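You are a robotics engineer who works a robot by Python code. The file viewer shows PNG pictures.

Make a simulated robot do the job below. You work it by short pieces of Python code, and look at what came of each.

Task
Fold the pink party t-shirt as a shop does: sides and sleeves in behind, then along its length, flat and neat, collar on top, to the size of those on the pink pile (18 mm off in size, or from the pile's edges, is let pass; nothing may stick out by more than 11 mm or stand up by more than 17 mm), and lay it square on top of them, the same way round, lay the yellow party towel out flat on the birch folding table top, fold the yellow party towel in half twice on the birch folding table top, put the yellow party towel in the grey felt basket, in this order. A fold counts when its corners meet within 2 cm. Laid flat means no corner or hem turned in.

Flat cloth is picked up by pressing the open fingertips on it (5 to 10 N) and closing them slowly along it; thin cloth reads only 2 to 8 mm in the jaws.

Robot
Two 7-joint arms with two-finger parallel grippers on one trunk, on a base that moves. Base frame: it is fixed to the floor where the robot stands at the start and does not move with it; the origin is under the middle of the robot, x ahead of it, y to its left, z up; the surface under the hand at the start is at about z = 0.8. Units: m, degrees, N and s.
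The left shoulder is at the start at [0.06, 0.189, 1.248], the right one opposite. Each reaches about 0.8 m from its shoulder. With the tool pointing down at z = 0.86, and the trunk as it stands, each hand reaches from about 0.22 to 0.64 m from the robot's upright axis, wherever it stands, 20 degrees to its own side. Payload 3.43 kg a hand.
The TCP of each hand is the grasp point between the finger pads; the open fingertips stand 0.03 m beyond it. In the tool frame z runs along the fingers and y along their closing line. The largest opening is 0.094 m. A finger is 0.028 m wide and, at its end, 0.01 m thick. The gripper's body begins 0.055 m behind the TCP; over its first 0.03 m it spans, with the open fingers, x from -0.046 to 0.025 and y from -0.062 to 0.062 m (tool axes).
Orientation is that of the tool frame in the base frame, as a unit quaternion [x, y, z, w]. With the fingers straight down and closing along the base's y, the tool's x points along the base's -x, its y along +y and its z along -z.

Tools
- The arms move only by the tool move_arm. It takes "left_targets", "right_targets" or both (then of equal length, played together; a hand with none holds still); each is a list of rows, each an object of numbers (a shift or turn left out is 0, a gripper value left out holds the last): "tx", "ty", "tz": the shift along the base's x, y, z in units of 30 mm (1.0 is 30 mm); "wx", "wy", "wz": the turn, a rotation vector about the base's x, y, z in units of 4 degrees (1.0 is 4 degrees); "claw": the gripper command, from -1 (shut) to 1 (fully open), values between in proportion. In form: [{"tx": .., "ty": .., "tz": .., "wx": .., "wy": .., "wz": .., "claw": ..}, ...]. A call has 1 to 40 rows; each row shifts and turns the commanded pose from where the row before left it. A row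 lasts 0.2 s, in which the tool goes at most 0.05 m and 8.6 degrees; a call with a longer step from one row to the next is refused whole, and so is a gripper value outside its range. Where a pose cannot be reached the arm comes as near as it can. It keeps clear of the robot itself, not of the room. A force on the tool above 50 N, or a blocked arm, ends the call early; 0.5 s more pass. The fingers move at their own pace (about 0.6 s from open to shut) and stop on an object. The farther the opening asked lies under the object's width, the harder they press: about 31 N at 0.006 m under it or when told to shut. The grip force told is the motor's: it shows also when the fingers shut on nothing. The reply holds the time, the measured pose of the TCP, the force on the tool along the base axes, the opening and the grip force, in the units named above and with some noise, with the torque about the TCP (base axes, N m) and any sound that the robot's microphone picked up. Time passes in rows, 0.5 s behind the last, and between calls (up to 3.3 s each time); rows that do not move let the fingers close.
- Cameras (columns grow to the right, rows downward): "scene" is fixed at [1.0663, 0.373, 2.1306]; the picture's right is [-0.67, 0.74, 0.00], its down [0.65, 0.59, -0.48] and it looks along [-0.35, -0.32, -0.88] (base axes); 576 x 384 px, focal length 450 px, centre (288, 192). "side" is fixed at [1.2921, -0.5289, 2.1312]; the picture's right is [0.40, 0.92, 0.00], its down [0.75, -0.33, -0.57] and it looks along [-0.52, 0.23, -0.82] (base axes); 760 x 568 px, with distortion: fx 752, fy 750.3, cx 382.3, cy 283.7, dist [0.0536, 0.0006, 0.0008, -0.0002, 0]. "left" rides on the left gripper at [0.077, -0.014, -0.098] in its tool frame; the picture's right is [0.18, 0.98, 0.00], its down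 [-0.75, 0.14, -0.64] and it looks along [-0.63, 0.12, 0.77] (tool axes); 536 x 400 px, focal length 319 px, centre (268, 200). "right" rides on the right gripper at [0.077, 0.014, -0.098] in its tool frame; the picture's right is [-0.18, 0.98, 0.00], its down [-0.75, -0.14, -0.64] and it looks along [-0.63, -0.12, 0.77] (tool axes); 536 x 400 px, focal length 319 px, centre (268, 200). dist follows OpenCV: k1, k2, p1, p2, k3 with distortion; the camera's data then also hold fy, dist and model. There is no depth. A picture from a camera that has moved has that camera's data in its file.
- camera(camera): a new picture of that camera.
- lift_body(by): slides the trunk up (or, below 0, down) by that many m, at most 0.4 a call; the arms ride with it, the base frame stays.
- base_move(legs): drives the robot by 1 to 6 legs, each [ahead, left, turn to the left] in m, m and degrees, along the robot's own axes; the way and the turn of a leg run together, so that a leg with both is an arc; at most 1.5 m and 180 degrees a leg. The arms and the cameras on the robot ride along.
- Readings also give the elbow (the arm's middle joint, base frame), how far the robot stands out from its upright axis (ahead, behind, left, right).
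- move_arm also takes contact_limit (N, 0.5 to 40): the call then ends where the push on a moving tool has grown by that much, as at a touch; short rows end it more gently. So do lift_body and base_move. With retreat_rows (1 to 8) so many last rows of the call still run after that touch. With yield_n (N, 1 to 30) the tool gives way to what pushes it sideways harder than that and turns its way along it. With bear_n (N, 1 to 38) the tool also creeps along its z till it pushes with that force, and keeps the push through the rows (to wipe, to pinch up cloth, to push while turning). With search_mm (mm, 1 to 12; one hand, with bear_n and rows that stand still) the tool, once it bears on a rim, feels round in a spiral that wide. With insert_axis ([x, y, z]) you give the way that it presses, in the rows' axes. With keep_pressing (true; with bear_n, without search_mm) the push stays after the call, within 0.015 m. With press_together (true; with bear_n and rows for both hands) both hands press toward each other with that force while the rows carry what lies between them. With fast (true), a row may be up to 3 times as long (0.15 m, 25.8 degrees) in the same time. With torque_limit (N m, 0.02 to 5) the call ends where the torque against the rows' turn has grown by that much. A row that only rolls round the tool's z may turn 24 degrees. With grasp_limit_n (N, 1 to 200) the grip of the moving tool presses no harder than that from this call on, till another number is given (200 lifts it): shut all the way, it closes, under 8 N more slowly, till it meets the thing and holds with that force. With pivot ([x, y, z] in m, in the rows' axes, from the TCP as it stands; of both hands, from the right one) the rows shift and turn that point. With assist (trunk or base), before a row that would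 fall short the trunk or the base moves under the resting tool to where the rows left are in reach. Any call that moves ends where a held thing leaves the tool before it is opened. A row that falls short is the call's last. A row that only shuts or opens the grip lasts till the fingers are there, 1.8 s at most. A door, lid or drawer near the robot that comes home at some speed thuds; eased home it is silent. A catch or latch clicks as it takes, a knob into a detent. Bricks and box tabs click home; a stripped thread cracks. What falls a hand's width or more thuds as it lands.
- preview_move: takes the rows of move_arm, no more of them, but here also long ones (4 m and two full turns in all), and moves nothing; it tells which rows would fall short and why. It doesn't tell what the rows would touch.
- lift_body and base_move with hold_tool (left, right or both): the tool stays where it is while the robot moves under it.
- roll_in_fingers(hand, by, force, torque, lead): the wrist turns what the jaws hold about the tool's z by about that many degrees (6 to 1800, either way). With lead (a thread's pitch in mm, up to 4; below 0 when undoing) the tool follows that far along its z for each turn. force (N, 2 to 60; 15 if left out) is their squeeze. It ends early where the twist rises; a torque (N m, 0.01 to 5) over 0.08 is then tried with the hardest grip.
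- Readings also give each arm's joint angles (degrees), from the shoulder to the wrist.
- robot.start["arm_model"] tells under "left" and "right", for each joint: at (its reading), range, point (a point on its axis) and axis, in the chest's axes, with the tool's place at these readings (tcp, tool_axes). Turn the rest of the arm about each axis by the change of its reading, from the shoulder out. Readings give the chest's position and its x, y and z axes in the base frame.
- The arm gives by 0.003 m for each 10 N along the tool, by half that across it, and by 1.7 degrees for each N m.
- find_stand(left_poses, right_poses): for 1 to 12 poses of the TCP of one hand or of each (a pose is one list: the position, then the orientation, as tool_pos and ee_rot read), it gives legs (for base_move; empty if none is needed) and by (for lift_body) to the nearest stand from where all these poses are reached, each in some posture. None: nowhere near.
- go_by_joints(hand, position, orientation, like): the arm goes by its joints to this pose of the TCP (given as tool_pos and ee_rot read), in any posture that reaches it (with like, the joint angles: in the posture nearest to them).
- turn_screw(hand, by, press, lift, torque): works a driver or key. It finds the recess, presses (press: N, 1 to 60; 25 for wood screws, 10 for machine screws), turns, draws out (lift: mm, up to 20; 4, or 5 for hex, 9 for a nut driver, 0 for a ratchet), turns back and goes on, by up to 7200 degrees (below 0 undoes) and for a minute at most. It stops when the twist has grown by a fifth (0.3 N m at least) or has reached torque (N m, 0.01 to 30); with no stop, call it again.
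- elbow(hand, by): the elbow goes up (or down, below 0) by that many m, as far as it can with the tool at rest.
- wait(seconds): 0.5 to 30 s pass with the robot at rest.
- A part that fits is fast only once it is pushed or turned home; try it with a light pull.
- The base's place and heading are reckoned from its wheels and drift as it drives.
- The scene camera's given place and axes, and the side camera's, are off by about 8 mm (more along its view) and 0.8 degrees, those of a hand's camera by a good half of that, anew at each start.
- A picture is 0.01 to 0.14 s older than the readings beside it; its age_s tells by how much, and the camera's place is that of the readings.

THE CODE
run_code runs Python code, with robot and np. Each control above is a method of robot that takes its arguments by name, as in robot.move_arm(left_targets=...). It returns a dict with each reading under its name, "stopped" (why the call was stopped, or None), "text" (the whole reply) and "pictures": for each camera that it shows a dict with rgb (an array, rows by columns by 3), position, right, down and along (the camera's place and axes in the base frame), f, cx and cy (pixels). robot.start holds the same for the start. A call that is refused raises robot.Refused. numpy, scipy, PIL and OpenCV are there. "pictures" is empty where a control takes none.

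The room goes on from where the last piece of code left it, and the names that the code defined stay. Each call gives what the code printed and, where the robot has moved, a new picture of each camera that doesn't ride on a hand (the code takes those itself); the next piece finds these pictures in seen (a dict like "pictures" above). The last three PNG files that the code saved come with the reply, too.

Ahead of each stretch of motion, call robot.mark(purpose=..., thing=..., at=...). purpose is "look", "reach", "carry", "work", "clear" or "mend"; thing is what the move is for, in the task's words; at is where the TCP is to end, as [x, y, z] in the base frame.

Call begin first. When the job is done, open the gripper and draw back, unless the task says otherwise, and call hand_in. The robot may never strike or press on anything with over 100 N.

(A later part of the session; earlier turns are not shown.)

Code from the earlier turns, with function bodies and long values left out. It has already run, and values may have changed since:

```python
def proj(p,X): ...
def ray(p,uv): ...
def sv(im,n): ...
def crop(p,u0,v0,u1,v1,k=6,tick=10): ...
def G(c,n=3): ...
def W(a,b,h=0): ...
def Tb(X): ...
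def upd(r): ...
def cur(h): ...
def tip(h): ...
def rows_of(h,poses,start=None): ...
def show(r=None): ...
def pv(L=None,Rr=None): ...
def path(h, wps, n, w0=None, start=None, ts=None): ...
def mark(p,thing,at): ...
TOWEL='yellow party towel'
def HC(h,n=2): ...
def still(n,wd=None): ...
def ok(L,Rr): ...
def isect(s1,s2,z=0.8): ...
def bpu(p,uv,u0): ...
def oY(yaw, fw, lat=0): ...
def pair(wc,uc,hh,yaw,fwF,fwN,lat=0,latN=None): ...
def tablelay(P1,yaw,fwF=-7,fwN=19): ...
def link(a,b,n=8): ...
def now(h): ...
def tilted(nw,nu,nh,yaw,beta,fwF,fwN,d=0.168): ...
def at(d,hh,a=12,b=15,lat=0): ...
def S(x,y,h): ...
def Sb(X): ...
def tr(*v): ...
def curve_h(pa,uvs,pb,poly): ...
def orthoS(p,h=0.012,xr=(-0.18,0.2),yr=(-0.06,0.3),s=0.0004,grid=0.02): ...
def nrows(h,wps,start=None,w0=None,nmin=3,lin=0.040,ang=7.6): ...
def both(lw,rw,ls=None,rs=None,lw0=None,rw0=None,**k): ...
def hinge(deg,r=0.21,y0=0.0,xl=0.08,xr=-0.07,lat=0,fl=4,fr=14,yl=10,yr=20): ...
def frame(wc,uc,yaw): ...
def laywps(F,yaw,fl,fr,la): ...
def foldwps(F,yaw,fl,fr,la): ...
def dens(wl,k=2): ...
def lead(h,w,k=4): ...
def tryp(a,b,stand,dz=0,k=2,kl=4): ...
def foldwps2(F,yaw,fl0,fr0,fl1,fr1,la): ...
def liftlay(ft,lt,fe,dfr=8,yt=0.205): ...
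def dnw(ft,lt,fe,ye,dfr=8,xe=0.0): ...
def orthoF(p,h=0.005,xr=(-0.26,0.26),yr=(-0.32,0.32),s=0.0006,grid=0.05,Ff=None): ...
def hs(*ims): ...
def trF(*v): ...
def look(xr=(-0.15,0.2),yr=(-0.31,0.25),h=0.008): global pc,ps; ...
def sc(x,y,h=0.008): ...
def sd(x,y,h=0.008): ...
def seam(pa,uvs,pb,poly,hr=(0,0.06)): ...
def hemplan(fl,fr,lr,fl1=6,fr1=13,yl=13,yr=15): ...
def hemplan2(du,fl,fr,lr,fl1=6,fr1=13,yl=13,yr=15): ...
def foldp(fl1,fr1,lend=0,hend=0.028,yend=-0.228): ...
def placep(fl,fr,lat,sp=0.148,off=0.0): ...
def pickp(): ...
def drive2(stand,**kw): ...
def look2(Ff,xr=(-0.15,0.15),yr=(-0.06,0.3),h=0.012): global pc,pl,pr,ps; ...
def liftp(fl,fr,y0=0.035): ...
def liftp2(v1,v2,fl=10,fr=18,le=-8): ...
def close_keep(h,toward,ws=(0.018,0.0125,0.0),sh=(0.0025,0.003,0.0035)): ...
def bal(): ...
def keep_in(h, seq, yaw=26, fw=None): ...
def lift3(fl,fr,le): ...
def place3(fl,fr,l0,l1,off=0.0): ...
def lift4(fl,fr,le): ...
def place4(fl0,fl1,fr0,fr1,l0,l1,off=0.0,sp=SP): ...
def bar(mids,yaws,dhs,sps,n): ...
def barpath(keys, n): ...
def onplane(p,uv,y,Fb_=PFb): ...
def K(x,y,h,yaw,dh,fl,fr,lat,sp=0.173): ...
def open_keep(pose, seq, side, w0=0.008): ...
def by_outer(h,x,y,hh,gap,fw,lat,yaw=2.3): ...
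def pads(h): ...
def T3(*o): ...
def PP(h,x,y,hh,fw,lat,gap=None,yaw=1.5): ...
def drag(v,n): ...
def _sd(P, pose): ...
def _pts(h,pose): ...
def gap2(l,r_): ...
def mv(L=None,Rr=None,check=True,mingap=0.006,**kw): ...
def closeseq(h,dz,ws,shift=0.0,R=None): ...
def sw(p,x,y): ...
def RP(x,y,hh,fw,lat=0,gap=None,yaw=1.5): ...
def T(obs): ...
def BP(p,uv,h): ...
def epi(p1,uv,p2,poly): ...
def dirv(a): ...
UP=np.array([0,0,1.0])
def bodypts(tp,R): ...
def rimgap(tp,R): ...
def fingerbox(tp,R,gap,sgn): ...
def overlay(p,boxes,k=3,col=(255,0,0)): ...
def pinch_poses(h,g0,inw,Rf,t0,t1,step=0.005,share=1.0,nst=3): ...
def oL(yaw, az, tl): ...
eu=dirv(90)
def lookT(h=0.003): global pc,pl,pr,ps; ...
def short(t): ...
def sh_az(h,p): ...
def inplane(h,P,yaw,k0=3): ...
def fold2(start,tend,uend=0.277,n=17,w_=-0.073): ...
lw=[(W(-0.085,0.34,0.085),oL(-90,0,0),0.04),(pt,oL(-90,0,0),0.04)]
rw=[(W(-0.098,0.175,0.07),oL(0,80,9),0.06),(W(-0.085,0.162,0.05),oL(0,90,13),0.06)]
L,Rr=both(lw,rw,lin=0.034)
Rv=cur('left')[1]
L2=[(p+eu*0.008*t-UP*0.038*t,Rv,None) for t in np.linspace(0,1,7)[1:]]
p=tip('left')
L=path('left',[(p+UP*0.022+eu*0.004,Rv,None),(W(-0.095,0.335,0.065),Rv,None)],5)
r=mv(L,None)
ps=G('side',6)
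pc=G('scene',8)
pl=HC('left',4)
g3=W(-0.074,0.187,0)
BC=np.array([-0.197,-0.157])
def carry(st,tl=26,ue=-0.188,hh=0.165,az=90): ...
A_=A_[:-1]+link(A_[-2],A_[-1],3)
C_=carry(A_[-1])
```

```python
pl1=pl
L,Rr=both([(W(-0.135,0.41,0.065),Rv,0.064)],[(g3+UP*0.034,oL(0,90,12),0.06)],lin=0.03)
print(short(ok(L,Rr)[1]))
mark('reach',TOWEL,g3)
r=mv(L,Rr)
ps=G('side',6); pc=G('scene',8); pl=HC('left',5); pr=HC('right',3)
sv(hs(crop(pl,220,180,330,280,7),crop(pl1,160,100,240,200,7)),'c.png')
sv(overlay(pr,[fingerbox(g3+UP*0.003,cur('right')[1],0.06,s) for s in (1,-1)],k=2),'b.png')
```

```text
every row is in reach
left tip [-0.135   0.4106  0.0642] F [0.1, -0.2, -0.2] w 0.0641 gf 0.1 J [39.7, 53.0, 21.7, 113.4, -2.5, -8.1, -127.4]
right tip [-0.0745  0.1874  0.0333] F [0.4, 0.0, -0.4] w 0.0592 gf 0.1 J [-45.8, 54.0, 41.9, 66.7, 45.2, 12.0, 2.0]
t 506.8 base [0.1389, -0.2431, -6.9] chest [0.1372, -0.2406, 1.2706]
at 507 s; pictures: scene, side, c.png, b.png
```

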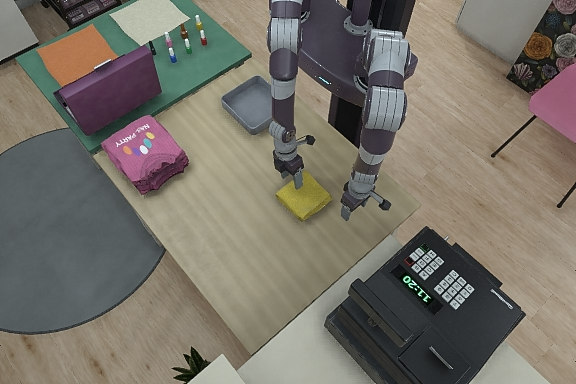

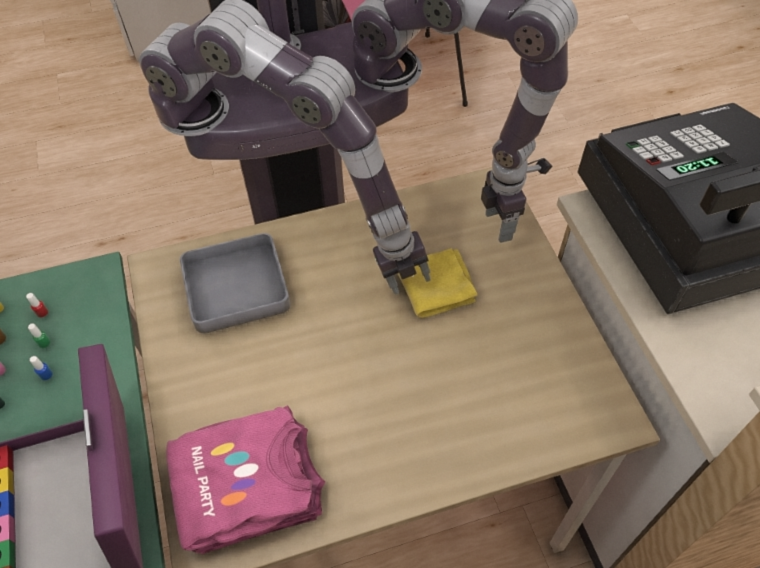

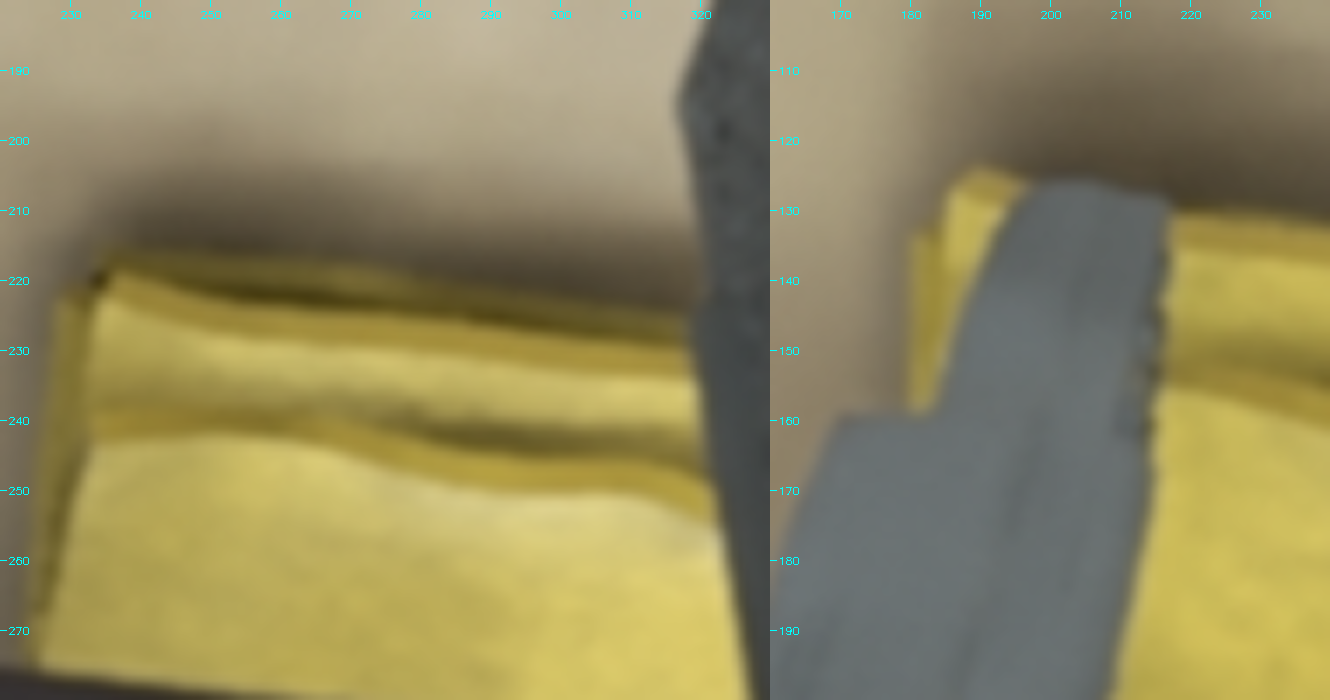

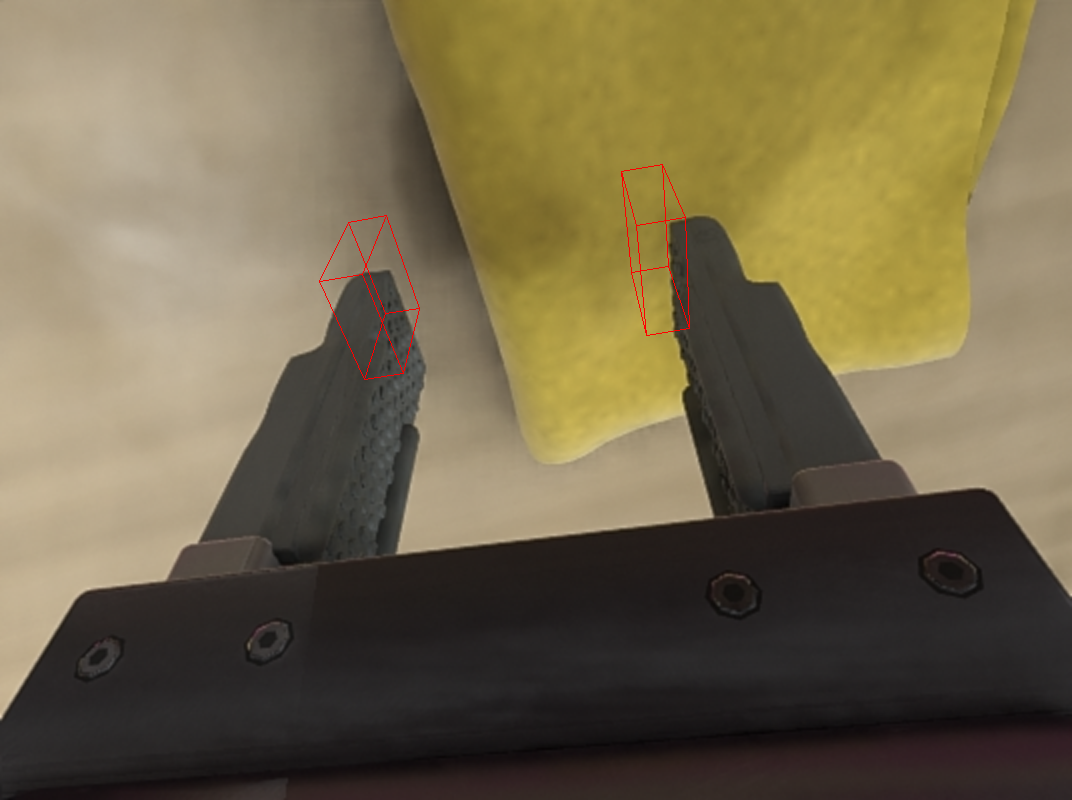

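```python
k3=T([(pl,(235,220.8)),(pl1,(187.5,126.3))]); k2=T([(pl,(228.7,223.5)),(pl1,(180.7,135))]); print(k3,k2)
k1=BP(pl,(236,216.5),k2[0][2]-0.0035); print('c1',k1)
# top hem crossing, same camera
hem1=[(217,153.5),(230,156),(240,159.5),(250,162),(265,164),(280,165),(290,167.5)]
for uv in [(262,241.5),(270,243),(290,247.5)]: print(uv,epi(pl,uv,pl1,hem1))
off=np.ravel(proj(ps,W(*k3[0])))[:2]-np.array([457.5,249.7]); print('side off',off)
k4_=T([(pl,(233.5,241)),(ps,tuple(np.array([451.5,248.5])+off))]); print('c4',k4_)
C4=[k1,k2[0],k3[0],k4_[0]]
for i in range(4):
    for j in range(i+1,4): print(i+1,j+1,round(float(np.linalg.norm((C4[i]-C4[j])[:2])),4),round(float(np.linalg.norm(C4[i]-C4[j])),4))
```

```text
(array([-0.137 ,  0.3186,  0.0107]), [0.0005, 0.0005]) (array([-0.142 ,  0.3085,  0.0049]), [0.0001, 0.0001])
c1 [-0.1369  0.3142  0.0014]
(262, 241.5) (array([-0.1137,  0.3083,  0.0197]), 0.0)
(270, 243) (array([-0.1073,  0.3084,  0.0203]), 0.0)
(290, 247.5) (array([-0.0907,  0.3073,  0.0214]), 0.0001)
side off [-1.28401739  2.75082143]
c4 (array([-0.1368,  0.3044,  0.0202]), [0.0007, 0.0007])
1 2 0.0076 0.0084
1 3 0.0044 0.0103
1 4 0.0098 0.0212
2 3 0.0113 0.0127
2 4 0.0066 0.0167
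3 4 0.0142 0.0171
at 507 s; pictures: none, as the robot has not moved
```

```python
Rp=oL(-90,-70,8)
pt=W(-0.117,0.290,0.034)
L=path('left',[(W(-0.122,0.33,0.06),Rp,0.024),(pt,Rp,0.024)],6)
L2=[(pt+eu*0.003*t-UP*0.017*t,Rp,None) for t in (0.5,1)]
print(short(pv(L+L2,None)['text']),np.round([gap2(a,(tip('right'),cur('right')[1])) for a in L+L2],3))
mark('work',TOWEL,W(-0.117,0.293,0.012))
r=mv(L+L2,None)
r=upd(robot.move_arm(left_targets=still(6),bear_n=12)); show(r); print(r['stopped'])
p=tip('left')
L=path('left',[(p+UP*0.025+eu*0.006,Rp,0.024),(W(-0.128,0.36,0.065),Rv,0.05),(W(-0.135,0.41,0.065),Rv,0.064)],7)
mark('clear',TOWEL,L[-1][0])
r=mv(L,None)
pl2=pl; ps=G('side',6); pl=HC('left',5)
sv(hs(crop(pl,220,180,330,280,7),crop(pl2,220,180,330,280,7)),'c.png')
sv(crop(ps,385,240,485,325,9),'b.png')
```

```text
every row is in reach [0.124 0.106 0.084 0.06  0.036 0.024 0.026 0.029]
left tip [-0.1168  0.2925  0.0172] F [0.0, -0.2, 1.6] w 0.0238 gf 0.1 J [22.3, 63.5, 22.2, 114.1, -22.2, -21.2, -91.3]
right tip [-0.0742  0.1871  0.0335] F [-0.1, -0.5, -0.3] w 0.0592 gf 0.1 J [-45.8, 53.9, 42.1, 66.6, 45.4, 11.9, 1.9]
t 508.8 base [0.1389, -0.2431, -6.9] chest [0.1378, -0.2415, 1.2711]
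left tip [-0.1165  0.2921  0.0115] F [-0.2, 0.3, 8.9] w 0.0237 gf 0.1 J [22.2, 64.5, 22.4, 113.0, -21.9, -21.4, -91.5]
right tip [-0.0745  0.187   0.0335] F [0.2, -0.3, 0.0] w 0.0592 gf 0.0 J [-45.8, 54.0, 42.0, 66.6, 45.3, 11.9, 1.9]
t 510.2 base [0.1389, -0.243, -6.9] chest [0.1371, -0.2419, 1.2709]
None
left tip [-0.1351  0.4096  0.0619] F [0.3, 0.0, -0.1] w 0.0638 gf 0.1 J [39.4, 52.8, 22.9, 112.5, -0.7, -7.9, -128.8]
right tip [-0.0743  0.1873  0.0336] F [0.3, -0.1, 0.1] w 0.0592 gf 0.1 J [-45.8, 53.8, 42.2, 66.6, 45.5, 11.9, 1.7]
t 512.1 base [0.1389, -0.2431, -6.9] chest [0.1374, -0.2407, 1.2706]
at 512 s; pictures: scene, side, c.png, b.png
```

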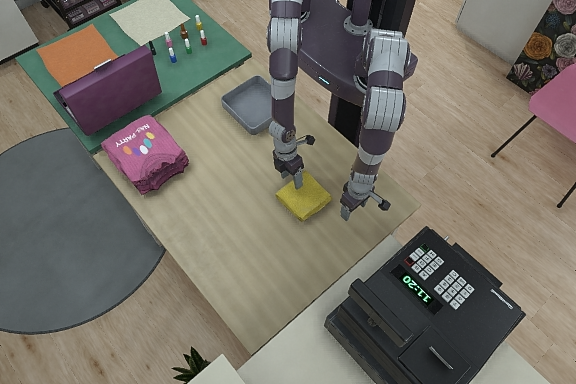

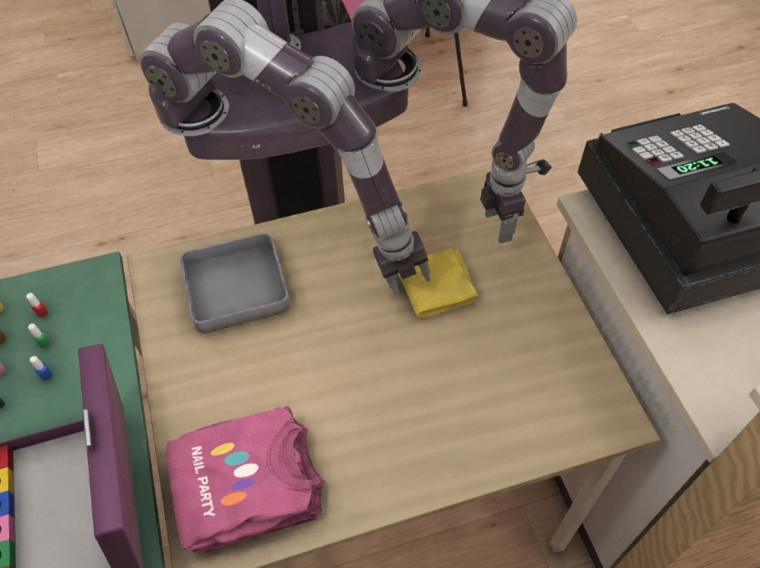

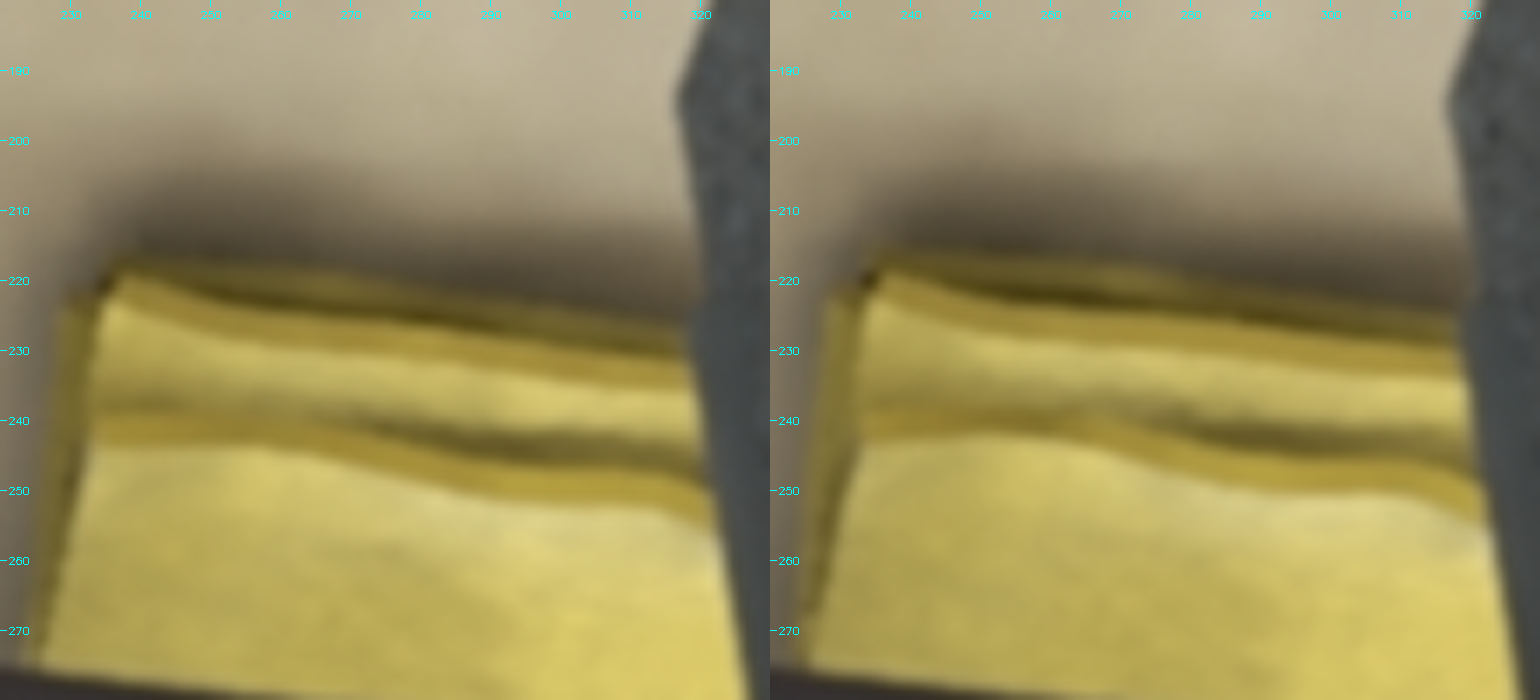

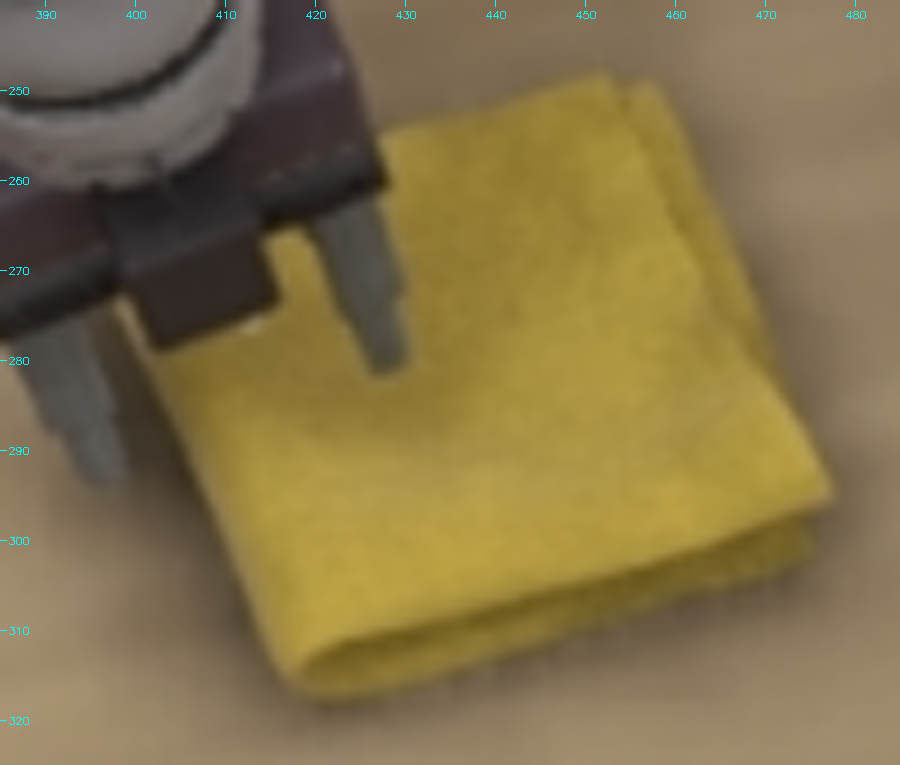

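```python
def carry(st,tl=26,ue=-0.188,tc=38,az=90,n=28,w2=-0.15):
    wp=[(W(-0.074,0.19,0.06),oL(0,az,tc-4),None),(W(-0.085,0.09,0.14),oL(0,az,tc),None),(W(w2,-0.06,0.16),oL(0,az,tc),None),(W(BC[0],-0.12,0.115),oL(0,az,tc-2),None),(W(BC[0],-0.16,0.065),oL(0,az,(tc+tl)/2),None),(W(BC[0],ue,0.022),oL(0,az,tl),None)]
    return path('right',wp,n,start=st)
A_=path('right',[(g3+UP*0.005,oL(0,90,12),0.06)],2); A_+=link(A_[-1],(g3+eu*0.022,oL(0,90,28),None),3)
for tc in (38,48):
  for w2 in (-0.12,-0.15):
    C_=carry(A_[-1],tc=tc,w2=w2); t=short(pv(None,A_+C_)['text']); print(tc,w2,t)
print(np.round([Tb(c[0]) for c in C_[12:]],3))
```

```text
38 -0.12 right hand: row 23, 24 (row 23: the arm would meet the robot's body; short by 0.015 m and 0.0 degrees; another posture of the arm reaches the last pose)
38 -0.15 right hand: row 22, 23, 24 (row 22: the arm would meet the robot's body; short by 0.014 m and 0.0 degrees; another posture of the arm reaches the last pose)
48 -0.12 every row is in reach
48 -0.15 right hand: row 22 (row 22: the arm would meet the robot's body; short by 0.007 m and 0.0 degrees; another posture of the arm reaches the last pose)
[[-0.102  0.036  0.151]
 [-0.115  0.006  0.155]
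 [-0.129 -0.023  0.158]
 [-0.144 -0.05   0.16 ]
 [-0.159 -0.073  0.157]
 [-0.179 -0.093  0.143]
 [-0.193 -0.11   0.125]
 [-0.197 -0.125  0.11 ]
 [-0.197 -0.138  0.094]
 [-0.197 -0.15   0.079]
 [-0.197 -0.16   0.065]
 [-0.197 -0.168  0.054]
 [-0.197 -0.175  0.043]
 [-0.197 -0.18   0.035]
 [-0.197 -0.185  0.028]
 [-0.197 -0.188  0.022]]
at 512 s; pictures: scene, side
```

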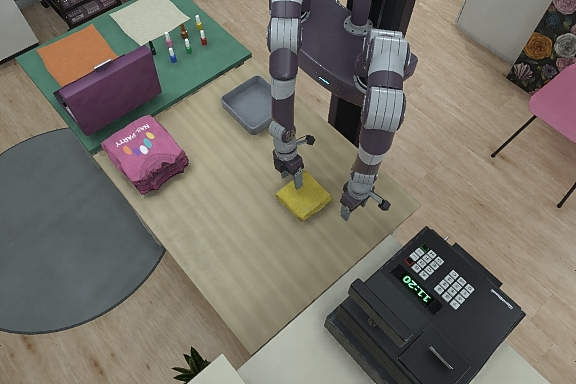

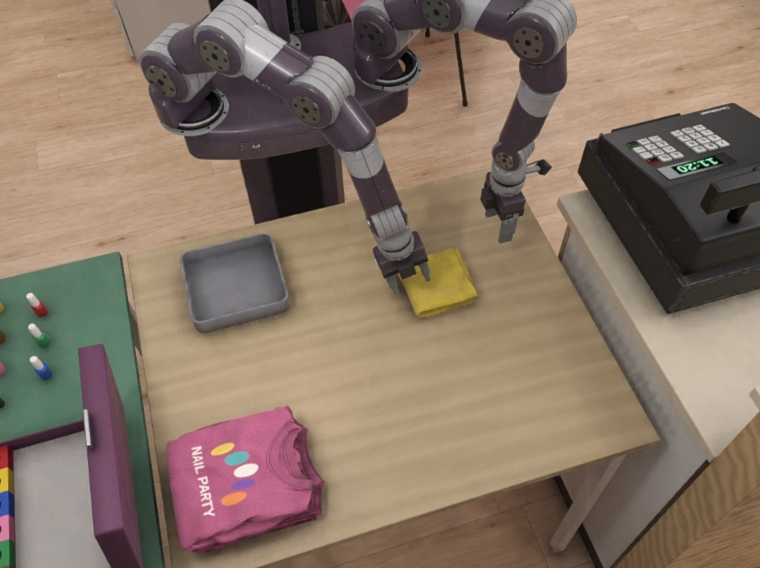

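```python
g3=W(-0.074,0.183,0)
mark('reach',TOWEL,g3)
R2=path('right',[(g3+UP*0.012,oL(0,90,14),0.048)],3)
r=mv(None,R2)
PR=pinch_poses('right',0.048,eu,lambda t:oL(0,90,t),14,29,share=0.9,nst=4)
print(short(pv(None,PR)['text']))
r=upd(robot.move_arm(right_targets=rows_of('right',PR),bear_n=6)); show(r); print(r['stopped'])
pr=HC('right',3); ps=G('side',4); pl=HC('left',3)
sv(hs(crop(pr,130,0,430,260,3),crop(ps,380,240,485,325,7)),'b.png')
```

```text
left tip [-0.1347  0.4092  0.0621] F [0.3, 0.0, -0.1] w 0.0638 gf 0.0 J [39.2, 52.7, 22.9, 112.5, -0.2, -8.0, -129.2]
right tip [-0.0737  0.1827  0.0121] F [0.3, -0.4, 0.1] w 0.0482 gf 0.0 J [-44.7, 54.7, 49.3, 58.4, 51.6, 12.5, -5.2]
t 513.0 base [0.1389, -0.2431, -6.9] chest [0.1376, -0.2411, 1.2706]
every row is in reach
left tip [-0.1348  0.4092  0.0621] F [0.2, 0.0, 0.1] w 0.0638 gf 0.0 J [39.3, 52.8, 22.9, 112.4, -0.2, -7.9, -129.2]
right tip [-0.0735  0.2037  0.0058] F [0.6, -1.9, 4.8] w 0.0116 gf 15.8 J [-40.6, 49.6, 80.8, 24.7, 78.1, 21.9, -32.5]
t 515.8 base [0.1389, -0.2431, -6.9] chest [0.137, -0.2417, 1.271]
None
at 516 s; pictures: scene, side, b.png
```

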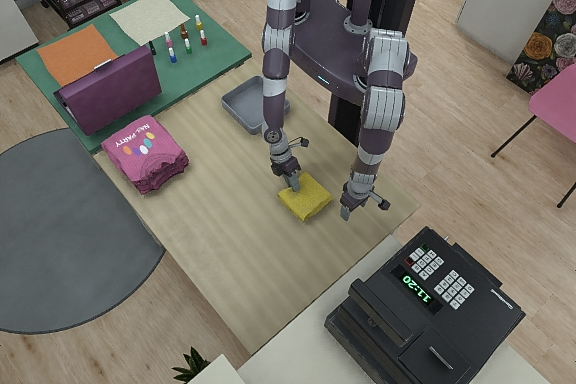

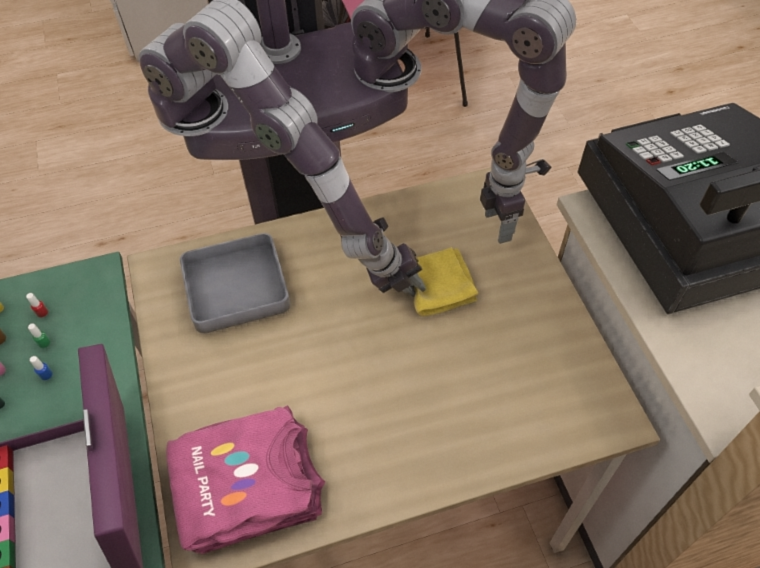

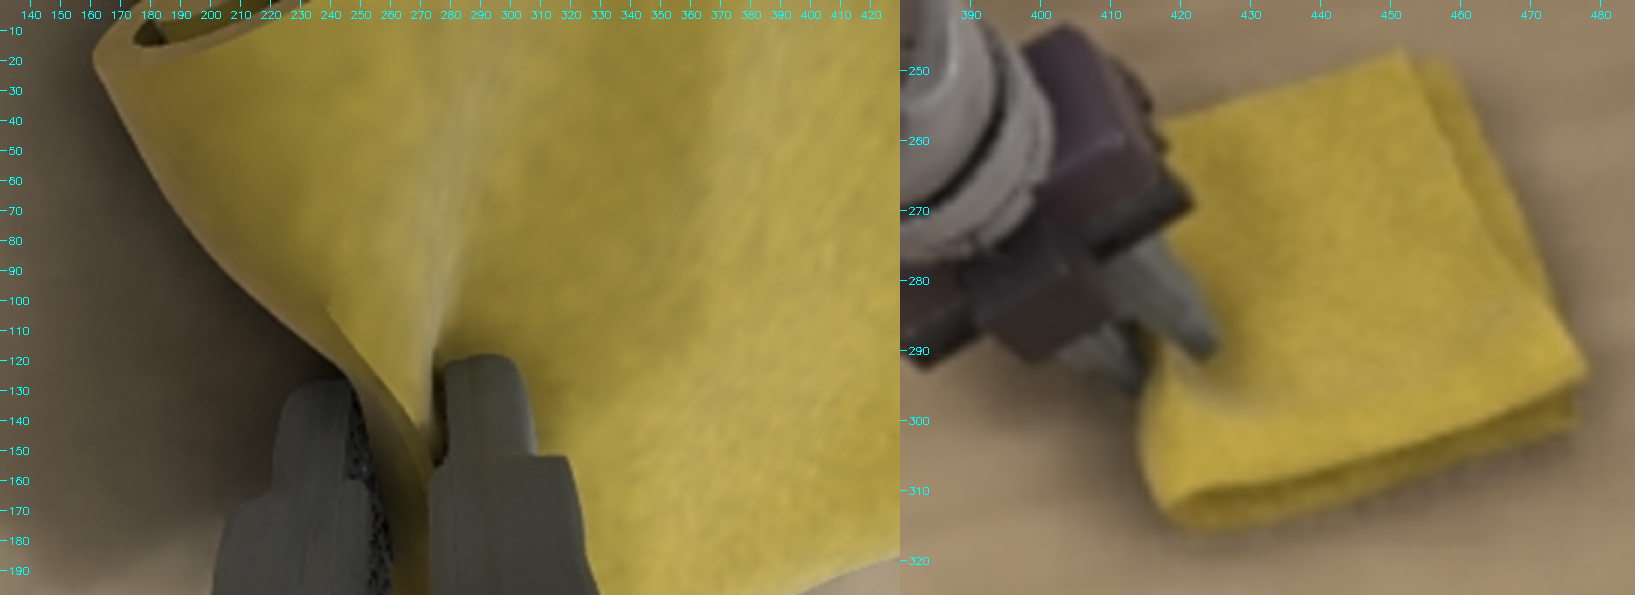

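```python
for hh,tc,ue in [(0.168,48,-0.14),(0.168,52,-0.145),(0.16,52,-0.15),(0.16,56,-0.15)]:
    wp=[(W(-0.074,0.205,0.06),oL(0,90,40),None),(W(-0.08,0.11,0.15),oL(0,90,tc),None),(W(-0.11,-0.05,hh),oL(0,90,tc),None),(W(-0.155,ue+0.015,hh),oL(0,90,tc),None),(W(BC[0],ue,hh-0.012),oL(0,90,tc),None)]
    C_=path('right',wp,max(22,nrows('right',wp,lin=0.032)))
    D_=path('right',[(W(BC[0],ue-0.005,0.10),oL(0,90,tc-3),None),(W(BC[0],-0.178,0.055),oL(0,90,36),None),(W(BC[0],-0.195,0.022),oL(0,90,27),None)],12,start=C_[-1])
    t=short(pv(None,C_+D_)['text']); print(hh,tc,ue,len(C_),t)
    if 'every row' in t: break
if 'every row' in t:
    mark('carry',TOWEL,D_[-1][0])
    r=mv(None,C_); print(r['stopped'])
    pr=HC('right',3); ps=G('side',4); pc=G('scene',6)
    sv(hs(crop(ps,140,190,320,345,4),crop(pc,195,50,305,145,7)),'a.png'); sv(crop(pr,0,0,536,400,2),'b.png')
```

```text
0.168 48 -0.14 24 every row is in reach
left tip [-0.1348  0.4089  0.0626] F [0.4, 0.0, 0.1] w 0.0638 gf 0.1 J [39.3, 51.8, 25.9, 110.0, -0.2, -7.4, -129.2]
right tip [-0.1975 -0.1394  0.155 ] F [1.5, -0.6, -0.6] w 0.009 gf 19.6 J [47.4, 2.4, 94.9, 75.9, 39.3, 53.3, -84.6]
t 521.1 base [0.1389, -0.2431, -6.9] chest [0.1367, -0.2429, 1.2741]
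None
at 521 s; pictures: scene, side, a.png, b.png
```

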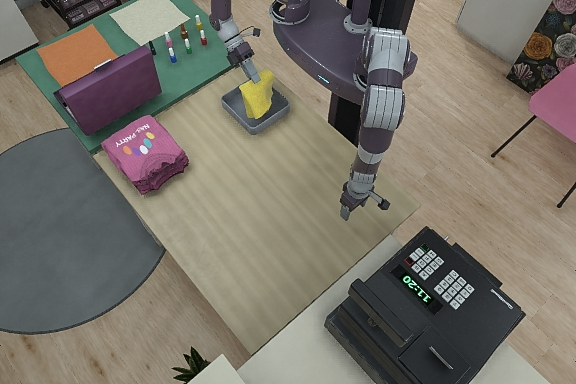

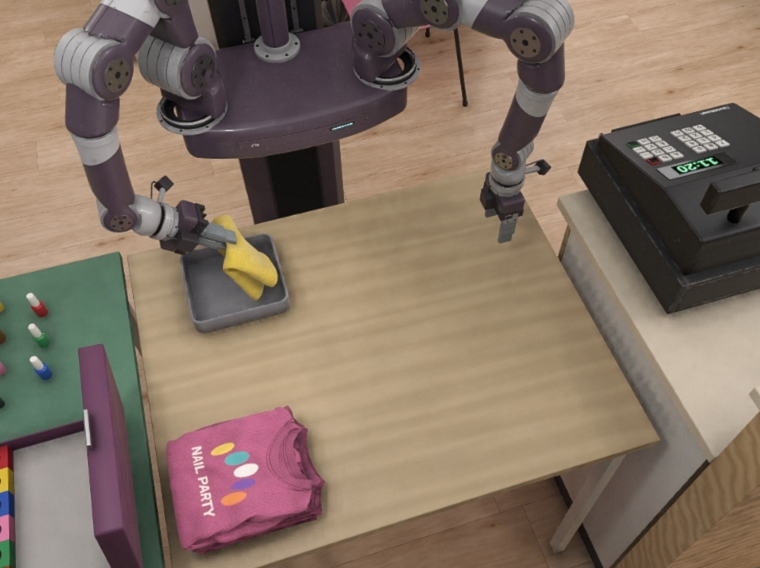

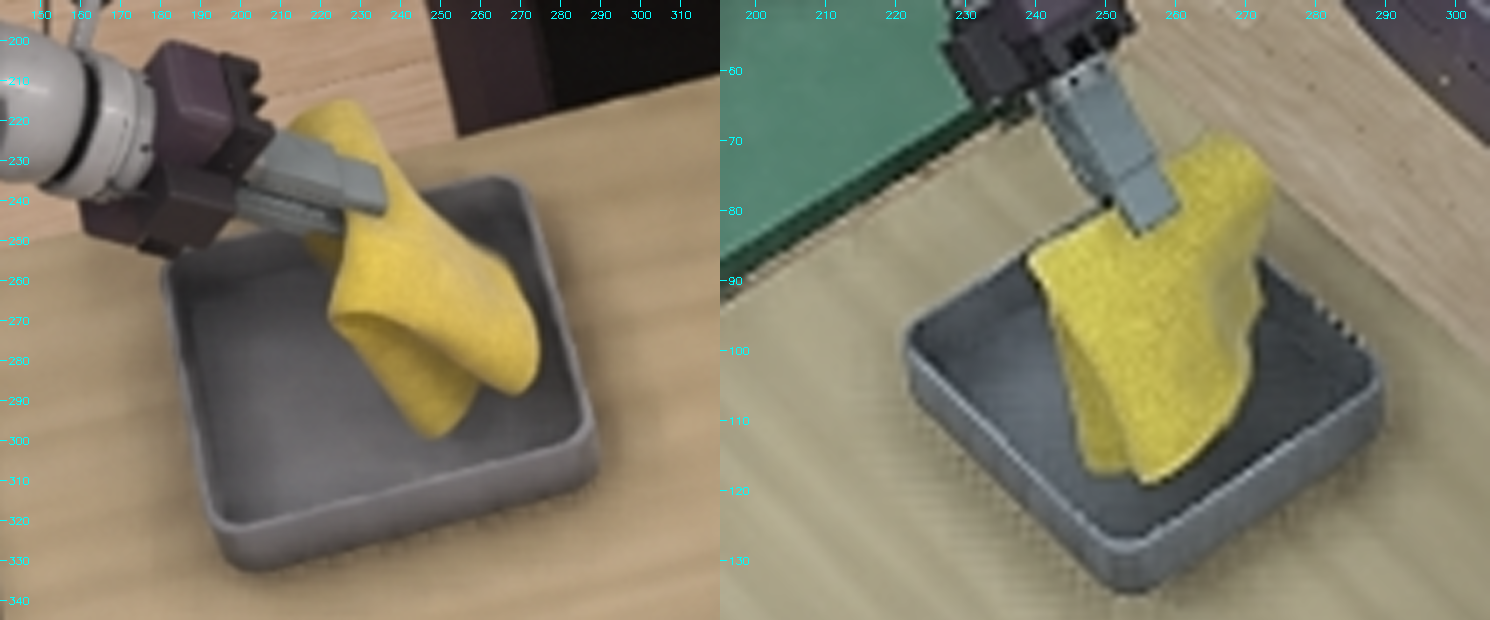

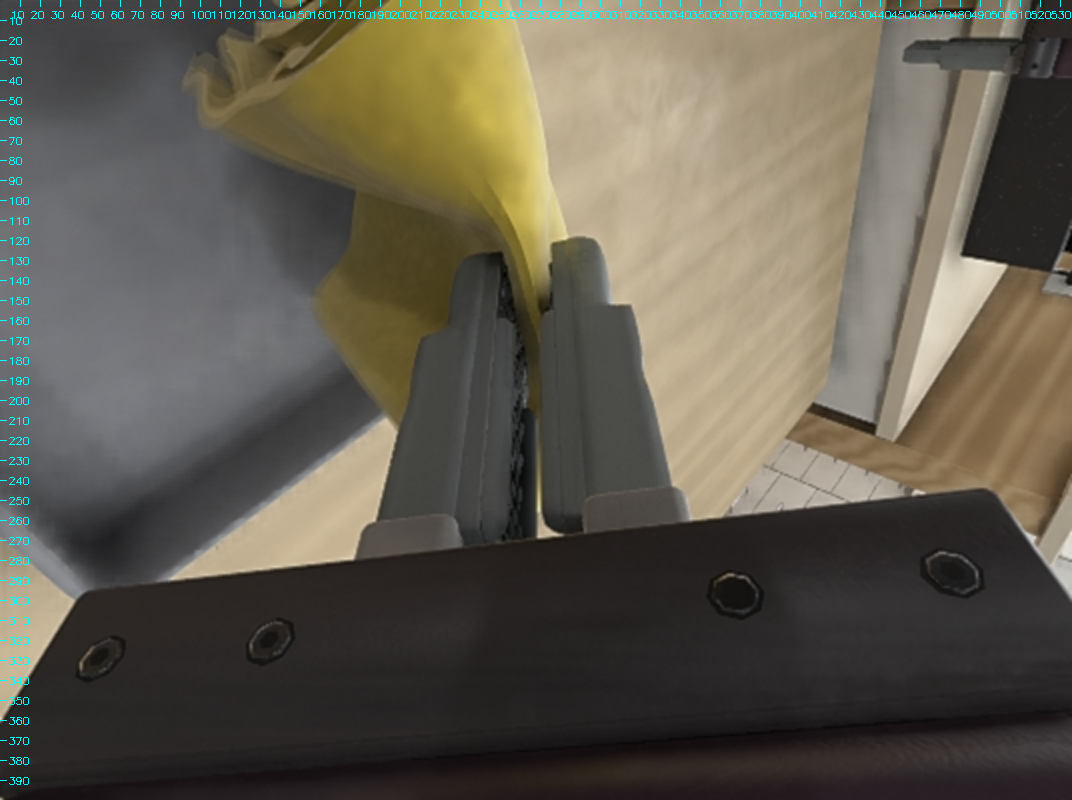

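```python
print('far top',T([(ps,(269,288)),(pc,(256,118.5))]),'far bot',T([(ps,(248,299)),(pc,(248,117))]))
print('far fold',T([(ps,(222.5,269)),(pc,(239,87))]),'near fold',T([(ps,(214,219)),(pc,(265,69))]))
sv(hs(crop(ps,200,205,290,310,8),crop(pc,232,62,285,125,13)),'a.png'); sv(crop(pr,70,0,290,200,5),'b.png')
for uv in [(93,40),(108,17),(115,15),(103,62),(158,148)]:
    t_,v_=ray(pr,uv); print(uv,[np.round(Tb(t_+v_[0]*d),3).tolist() for d in (0.1,0.14,0.18,0.22)],[np.round(np.ravel(proj(ps,t_+v_[0]*d))[:2]).tolist() for d in (0.1,0.14,0.18,0.22)])
```

```text
far top (array([-0.1468, -0.0926,  0.0404]), [0.0007, 0.0007]) far bot (array([-0.1461, -0.1384,  0.0133]), [0.0057, 0.0057])
far fold (array([-0.1416, -0.1701,  0.1462]), [0.0016, 0.0016]) near fold (array([-0.2544, -0.1629,  0.1641]), [0.0023, 0.0023])
(93, 40) [[-0.259, -0.19, 0.155], [-0.254, -0.176, 0.118], [-0.249, -0.163, 0.08], [-0.243, -0.149, 0.043]] [[202.0, 224.0], [213.0, 236.0], [223.0, 248.0], [233.0, 258.0]]
(108, 17) [[-0.263, -0.185, 0.157], [-0.259, -0.169, 0.12], [-0.255, -0.153, 0.083], [-0.252, -0.137, 0.047]] [[204.0, 222.0], [216.0, 233.0], [227.0, 243.0], [238.0, 253.0]]
(115, 15) [[-0.263, -0.183, 0.157], [-0.259, -0.166, 0.121], [-0.255, -0.15, 0.085], [-0.252, -0.134, 0.048]] [[205.0, 221.0], [217.0, 232.0], [228.0, 242.0], [239.0, 252.0]]
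(103, 62) [[-0.254, -0.19, 0.156], [-0.247, -0.177, 0.119], [-0.239, -0.164, 0.082], [-0.232, -0.15, 0.045]] [[202.0, 226.0], [213.0, 239.0], [223.0, 251.0], [233.0, 262.0]]
(158, 148) [[-0.23, -0.19, 0.164], [-0.213, -0.177, 0.13], [-0.196, -0.164, 0.097], [-0.179, -0.15, 0.063]] [[203.0, 232.0], [215.0, 248.0], [226.0, 262.0], [237.0, 277.0]]
at 521 s; pictures: a.png, b.png
```

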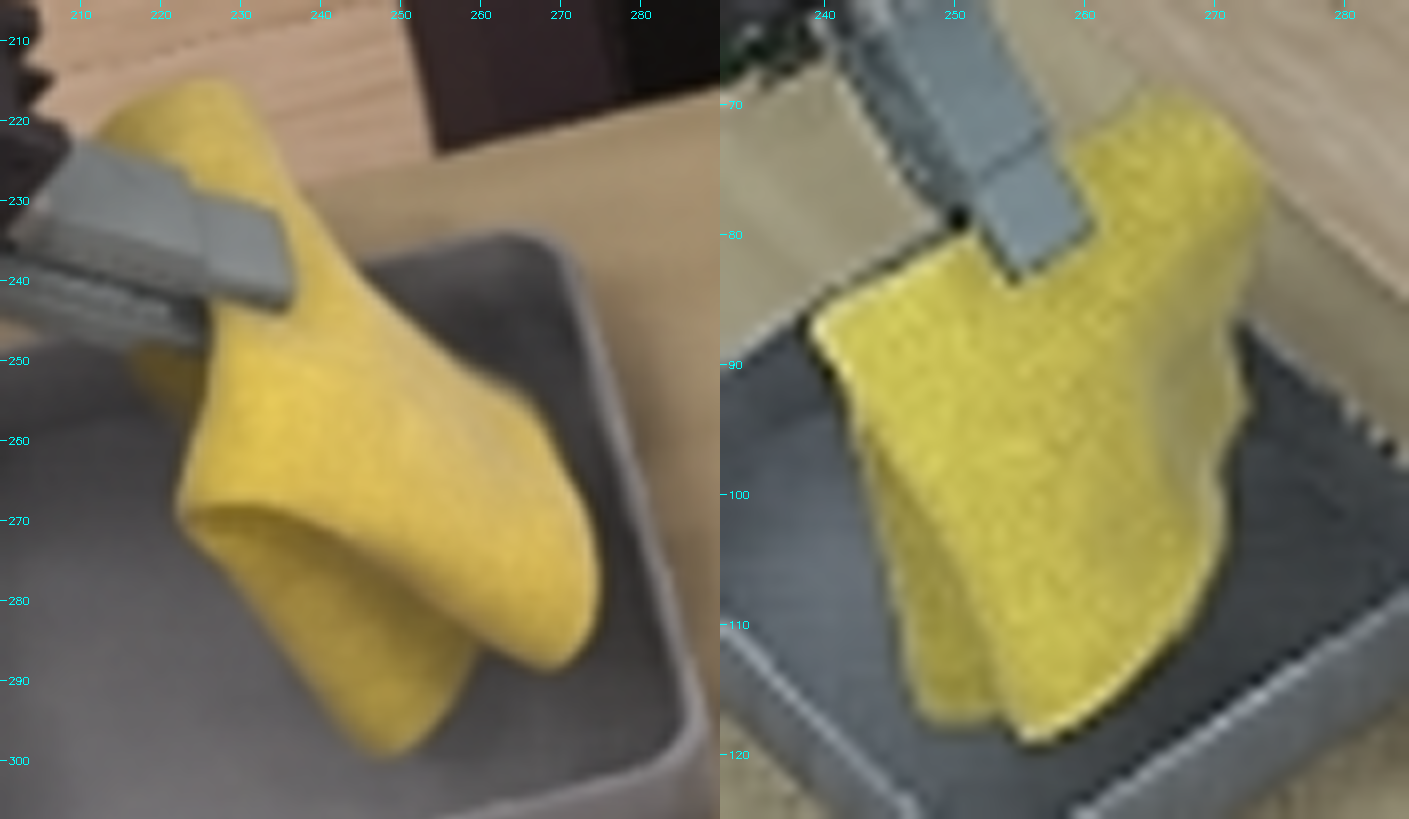

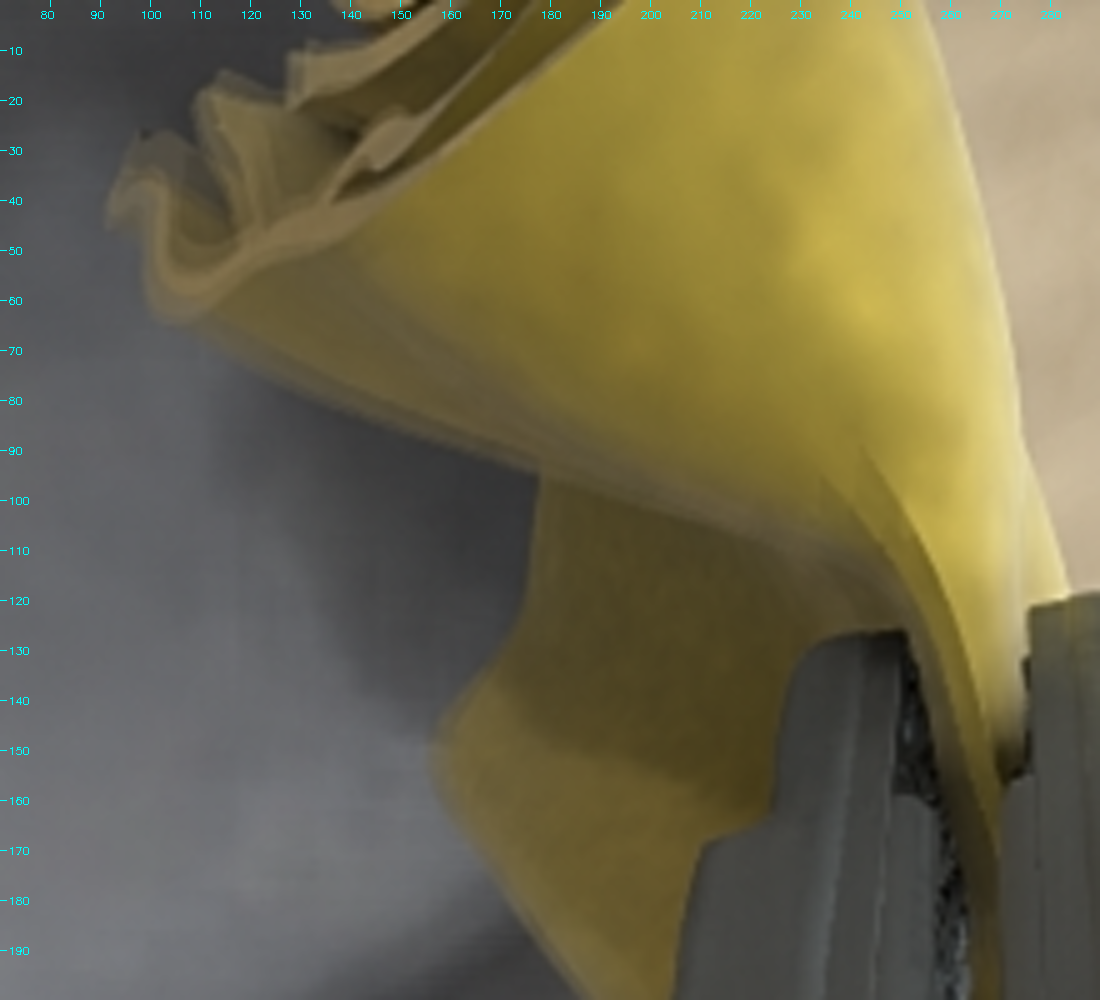

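```python
for tc,u0,h0 in [(50,-0.085,0.14),(55,-0.085,0.14),(60,-0.085,0.14),(60,-0.095,0.138),(64,-0.09,0.138)]:
    E1=path('right',[(W(BC[0],u0,h0),oL(0,90,tc),None)],5)
    E2=path('right',[(W(BC[0],u0-0.015,0.122),oL(0,90,tc-1),None),(W(BC[0],-0.138,0.098),oL(0,90,tc-4),None),(W(BC[0],-0.170,0.066),oL(0,90,44),None),(W(BC[0],-0.189,0.04),oL(0,90,33),None),(W(BC[0],-0.195,0.023),oL(0,90,27),None)],14,start=E1[-1])
    t=short(pv(None,E1+E2)['text']); print(tc,u0,t)
    if 'every row' in t: break
def wallgap(tp,R,g):
    P=[tp+R.apply([x,y*s,z]) for s in (1,-1) for x in (-0.014,0.014) for (y,z) in [(g/2+0.01,0),(g/2+0.012,-0.015),(g/2+0.014,-0.03),(g/2+0.022,-0.031),(g/2+0.023,-0.045),(g/2+0.024,-0.06),(g/2+0.025,-0.08)]]
    P=np.vstack([[Tb(p) for p in P],bodypts(tp,R)])
    return np.sqrt(np.maximum(P[:,1]+0.25,0)**2+np.maximum(P[:,2]-0.046,0)**2).min()
print([round(wallgap(a[0],a[1],0.01),3) for a in E2])
```

```text
50 -0.085 every row is in reach
[np.float64(0.112), np.float64(0.103), np.float64(0.093), np.float64(0.083), np.float64(0.073), np.float64(0.063), np.float64(0.051), np.float64(0.039), np.float64(0.035), np.float64(0.028), np.float64(0.022), np.float64(0.016), np.float64(0.013), np.float64(0.011)]
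at 524 s; pictures: scene, side
```

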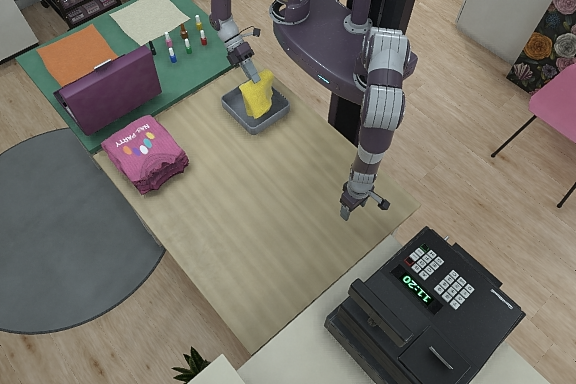

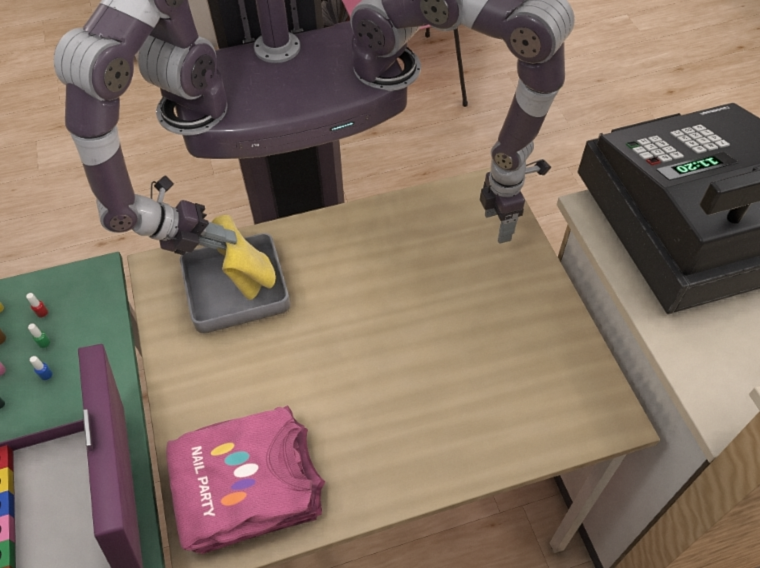

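```python
mark('carry',TOWEL,E2[-1][0])
r=mv(None,E1+E2); print(r['stopped'])
pr=HC('right',3); ps=G('side',4); pc=G('scene',6)
sv(hs(crop(ps,160,215,310,345,5),crop(pc,210,60,300,145,8)),'a.png'); sv(crop(pr,0,0,536,400,2),'b.png')
```

```text
left tip [-0.1348  0.4089  0.0625] F [0.2, 0.0, 0.1] w 0.0638 gf 0.1 J [39.3, 52.5, 26.0, 109.5, -0.2, -7.7, -129.2]
right tip [-0.1973 -0.1955  0.0234] F [0.5, 0.2, 1.2] w 0.0088 gf 18.9 J [44.7, 26.6, 95.9, 58.0, 45.2, 26.7, -90.1]
t 528.0 base [0.1389, -0.2431, -6.9] chest [0.1367, -0.2428, 1.2778]
None
at 528 s; pictures: scene, side, a.png, b.png
```

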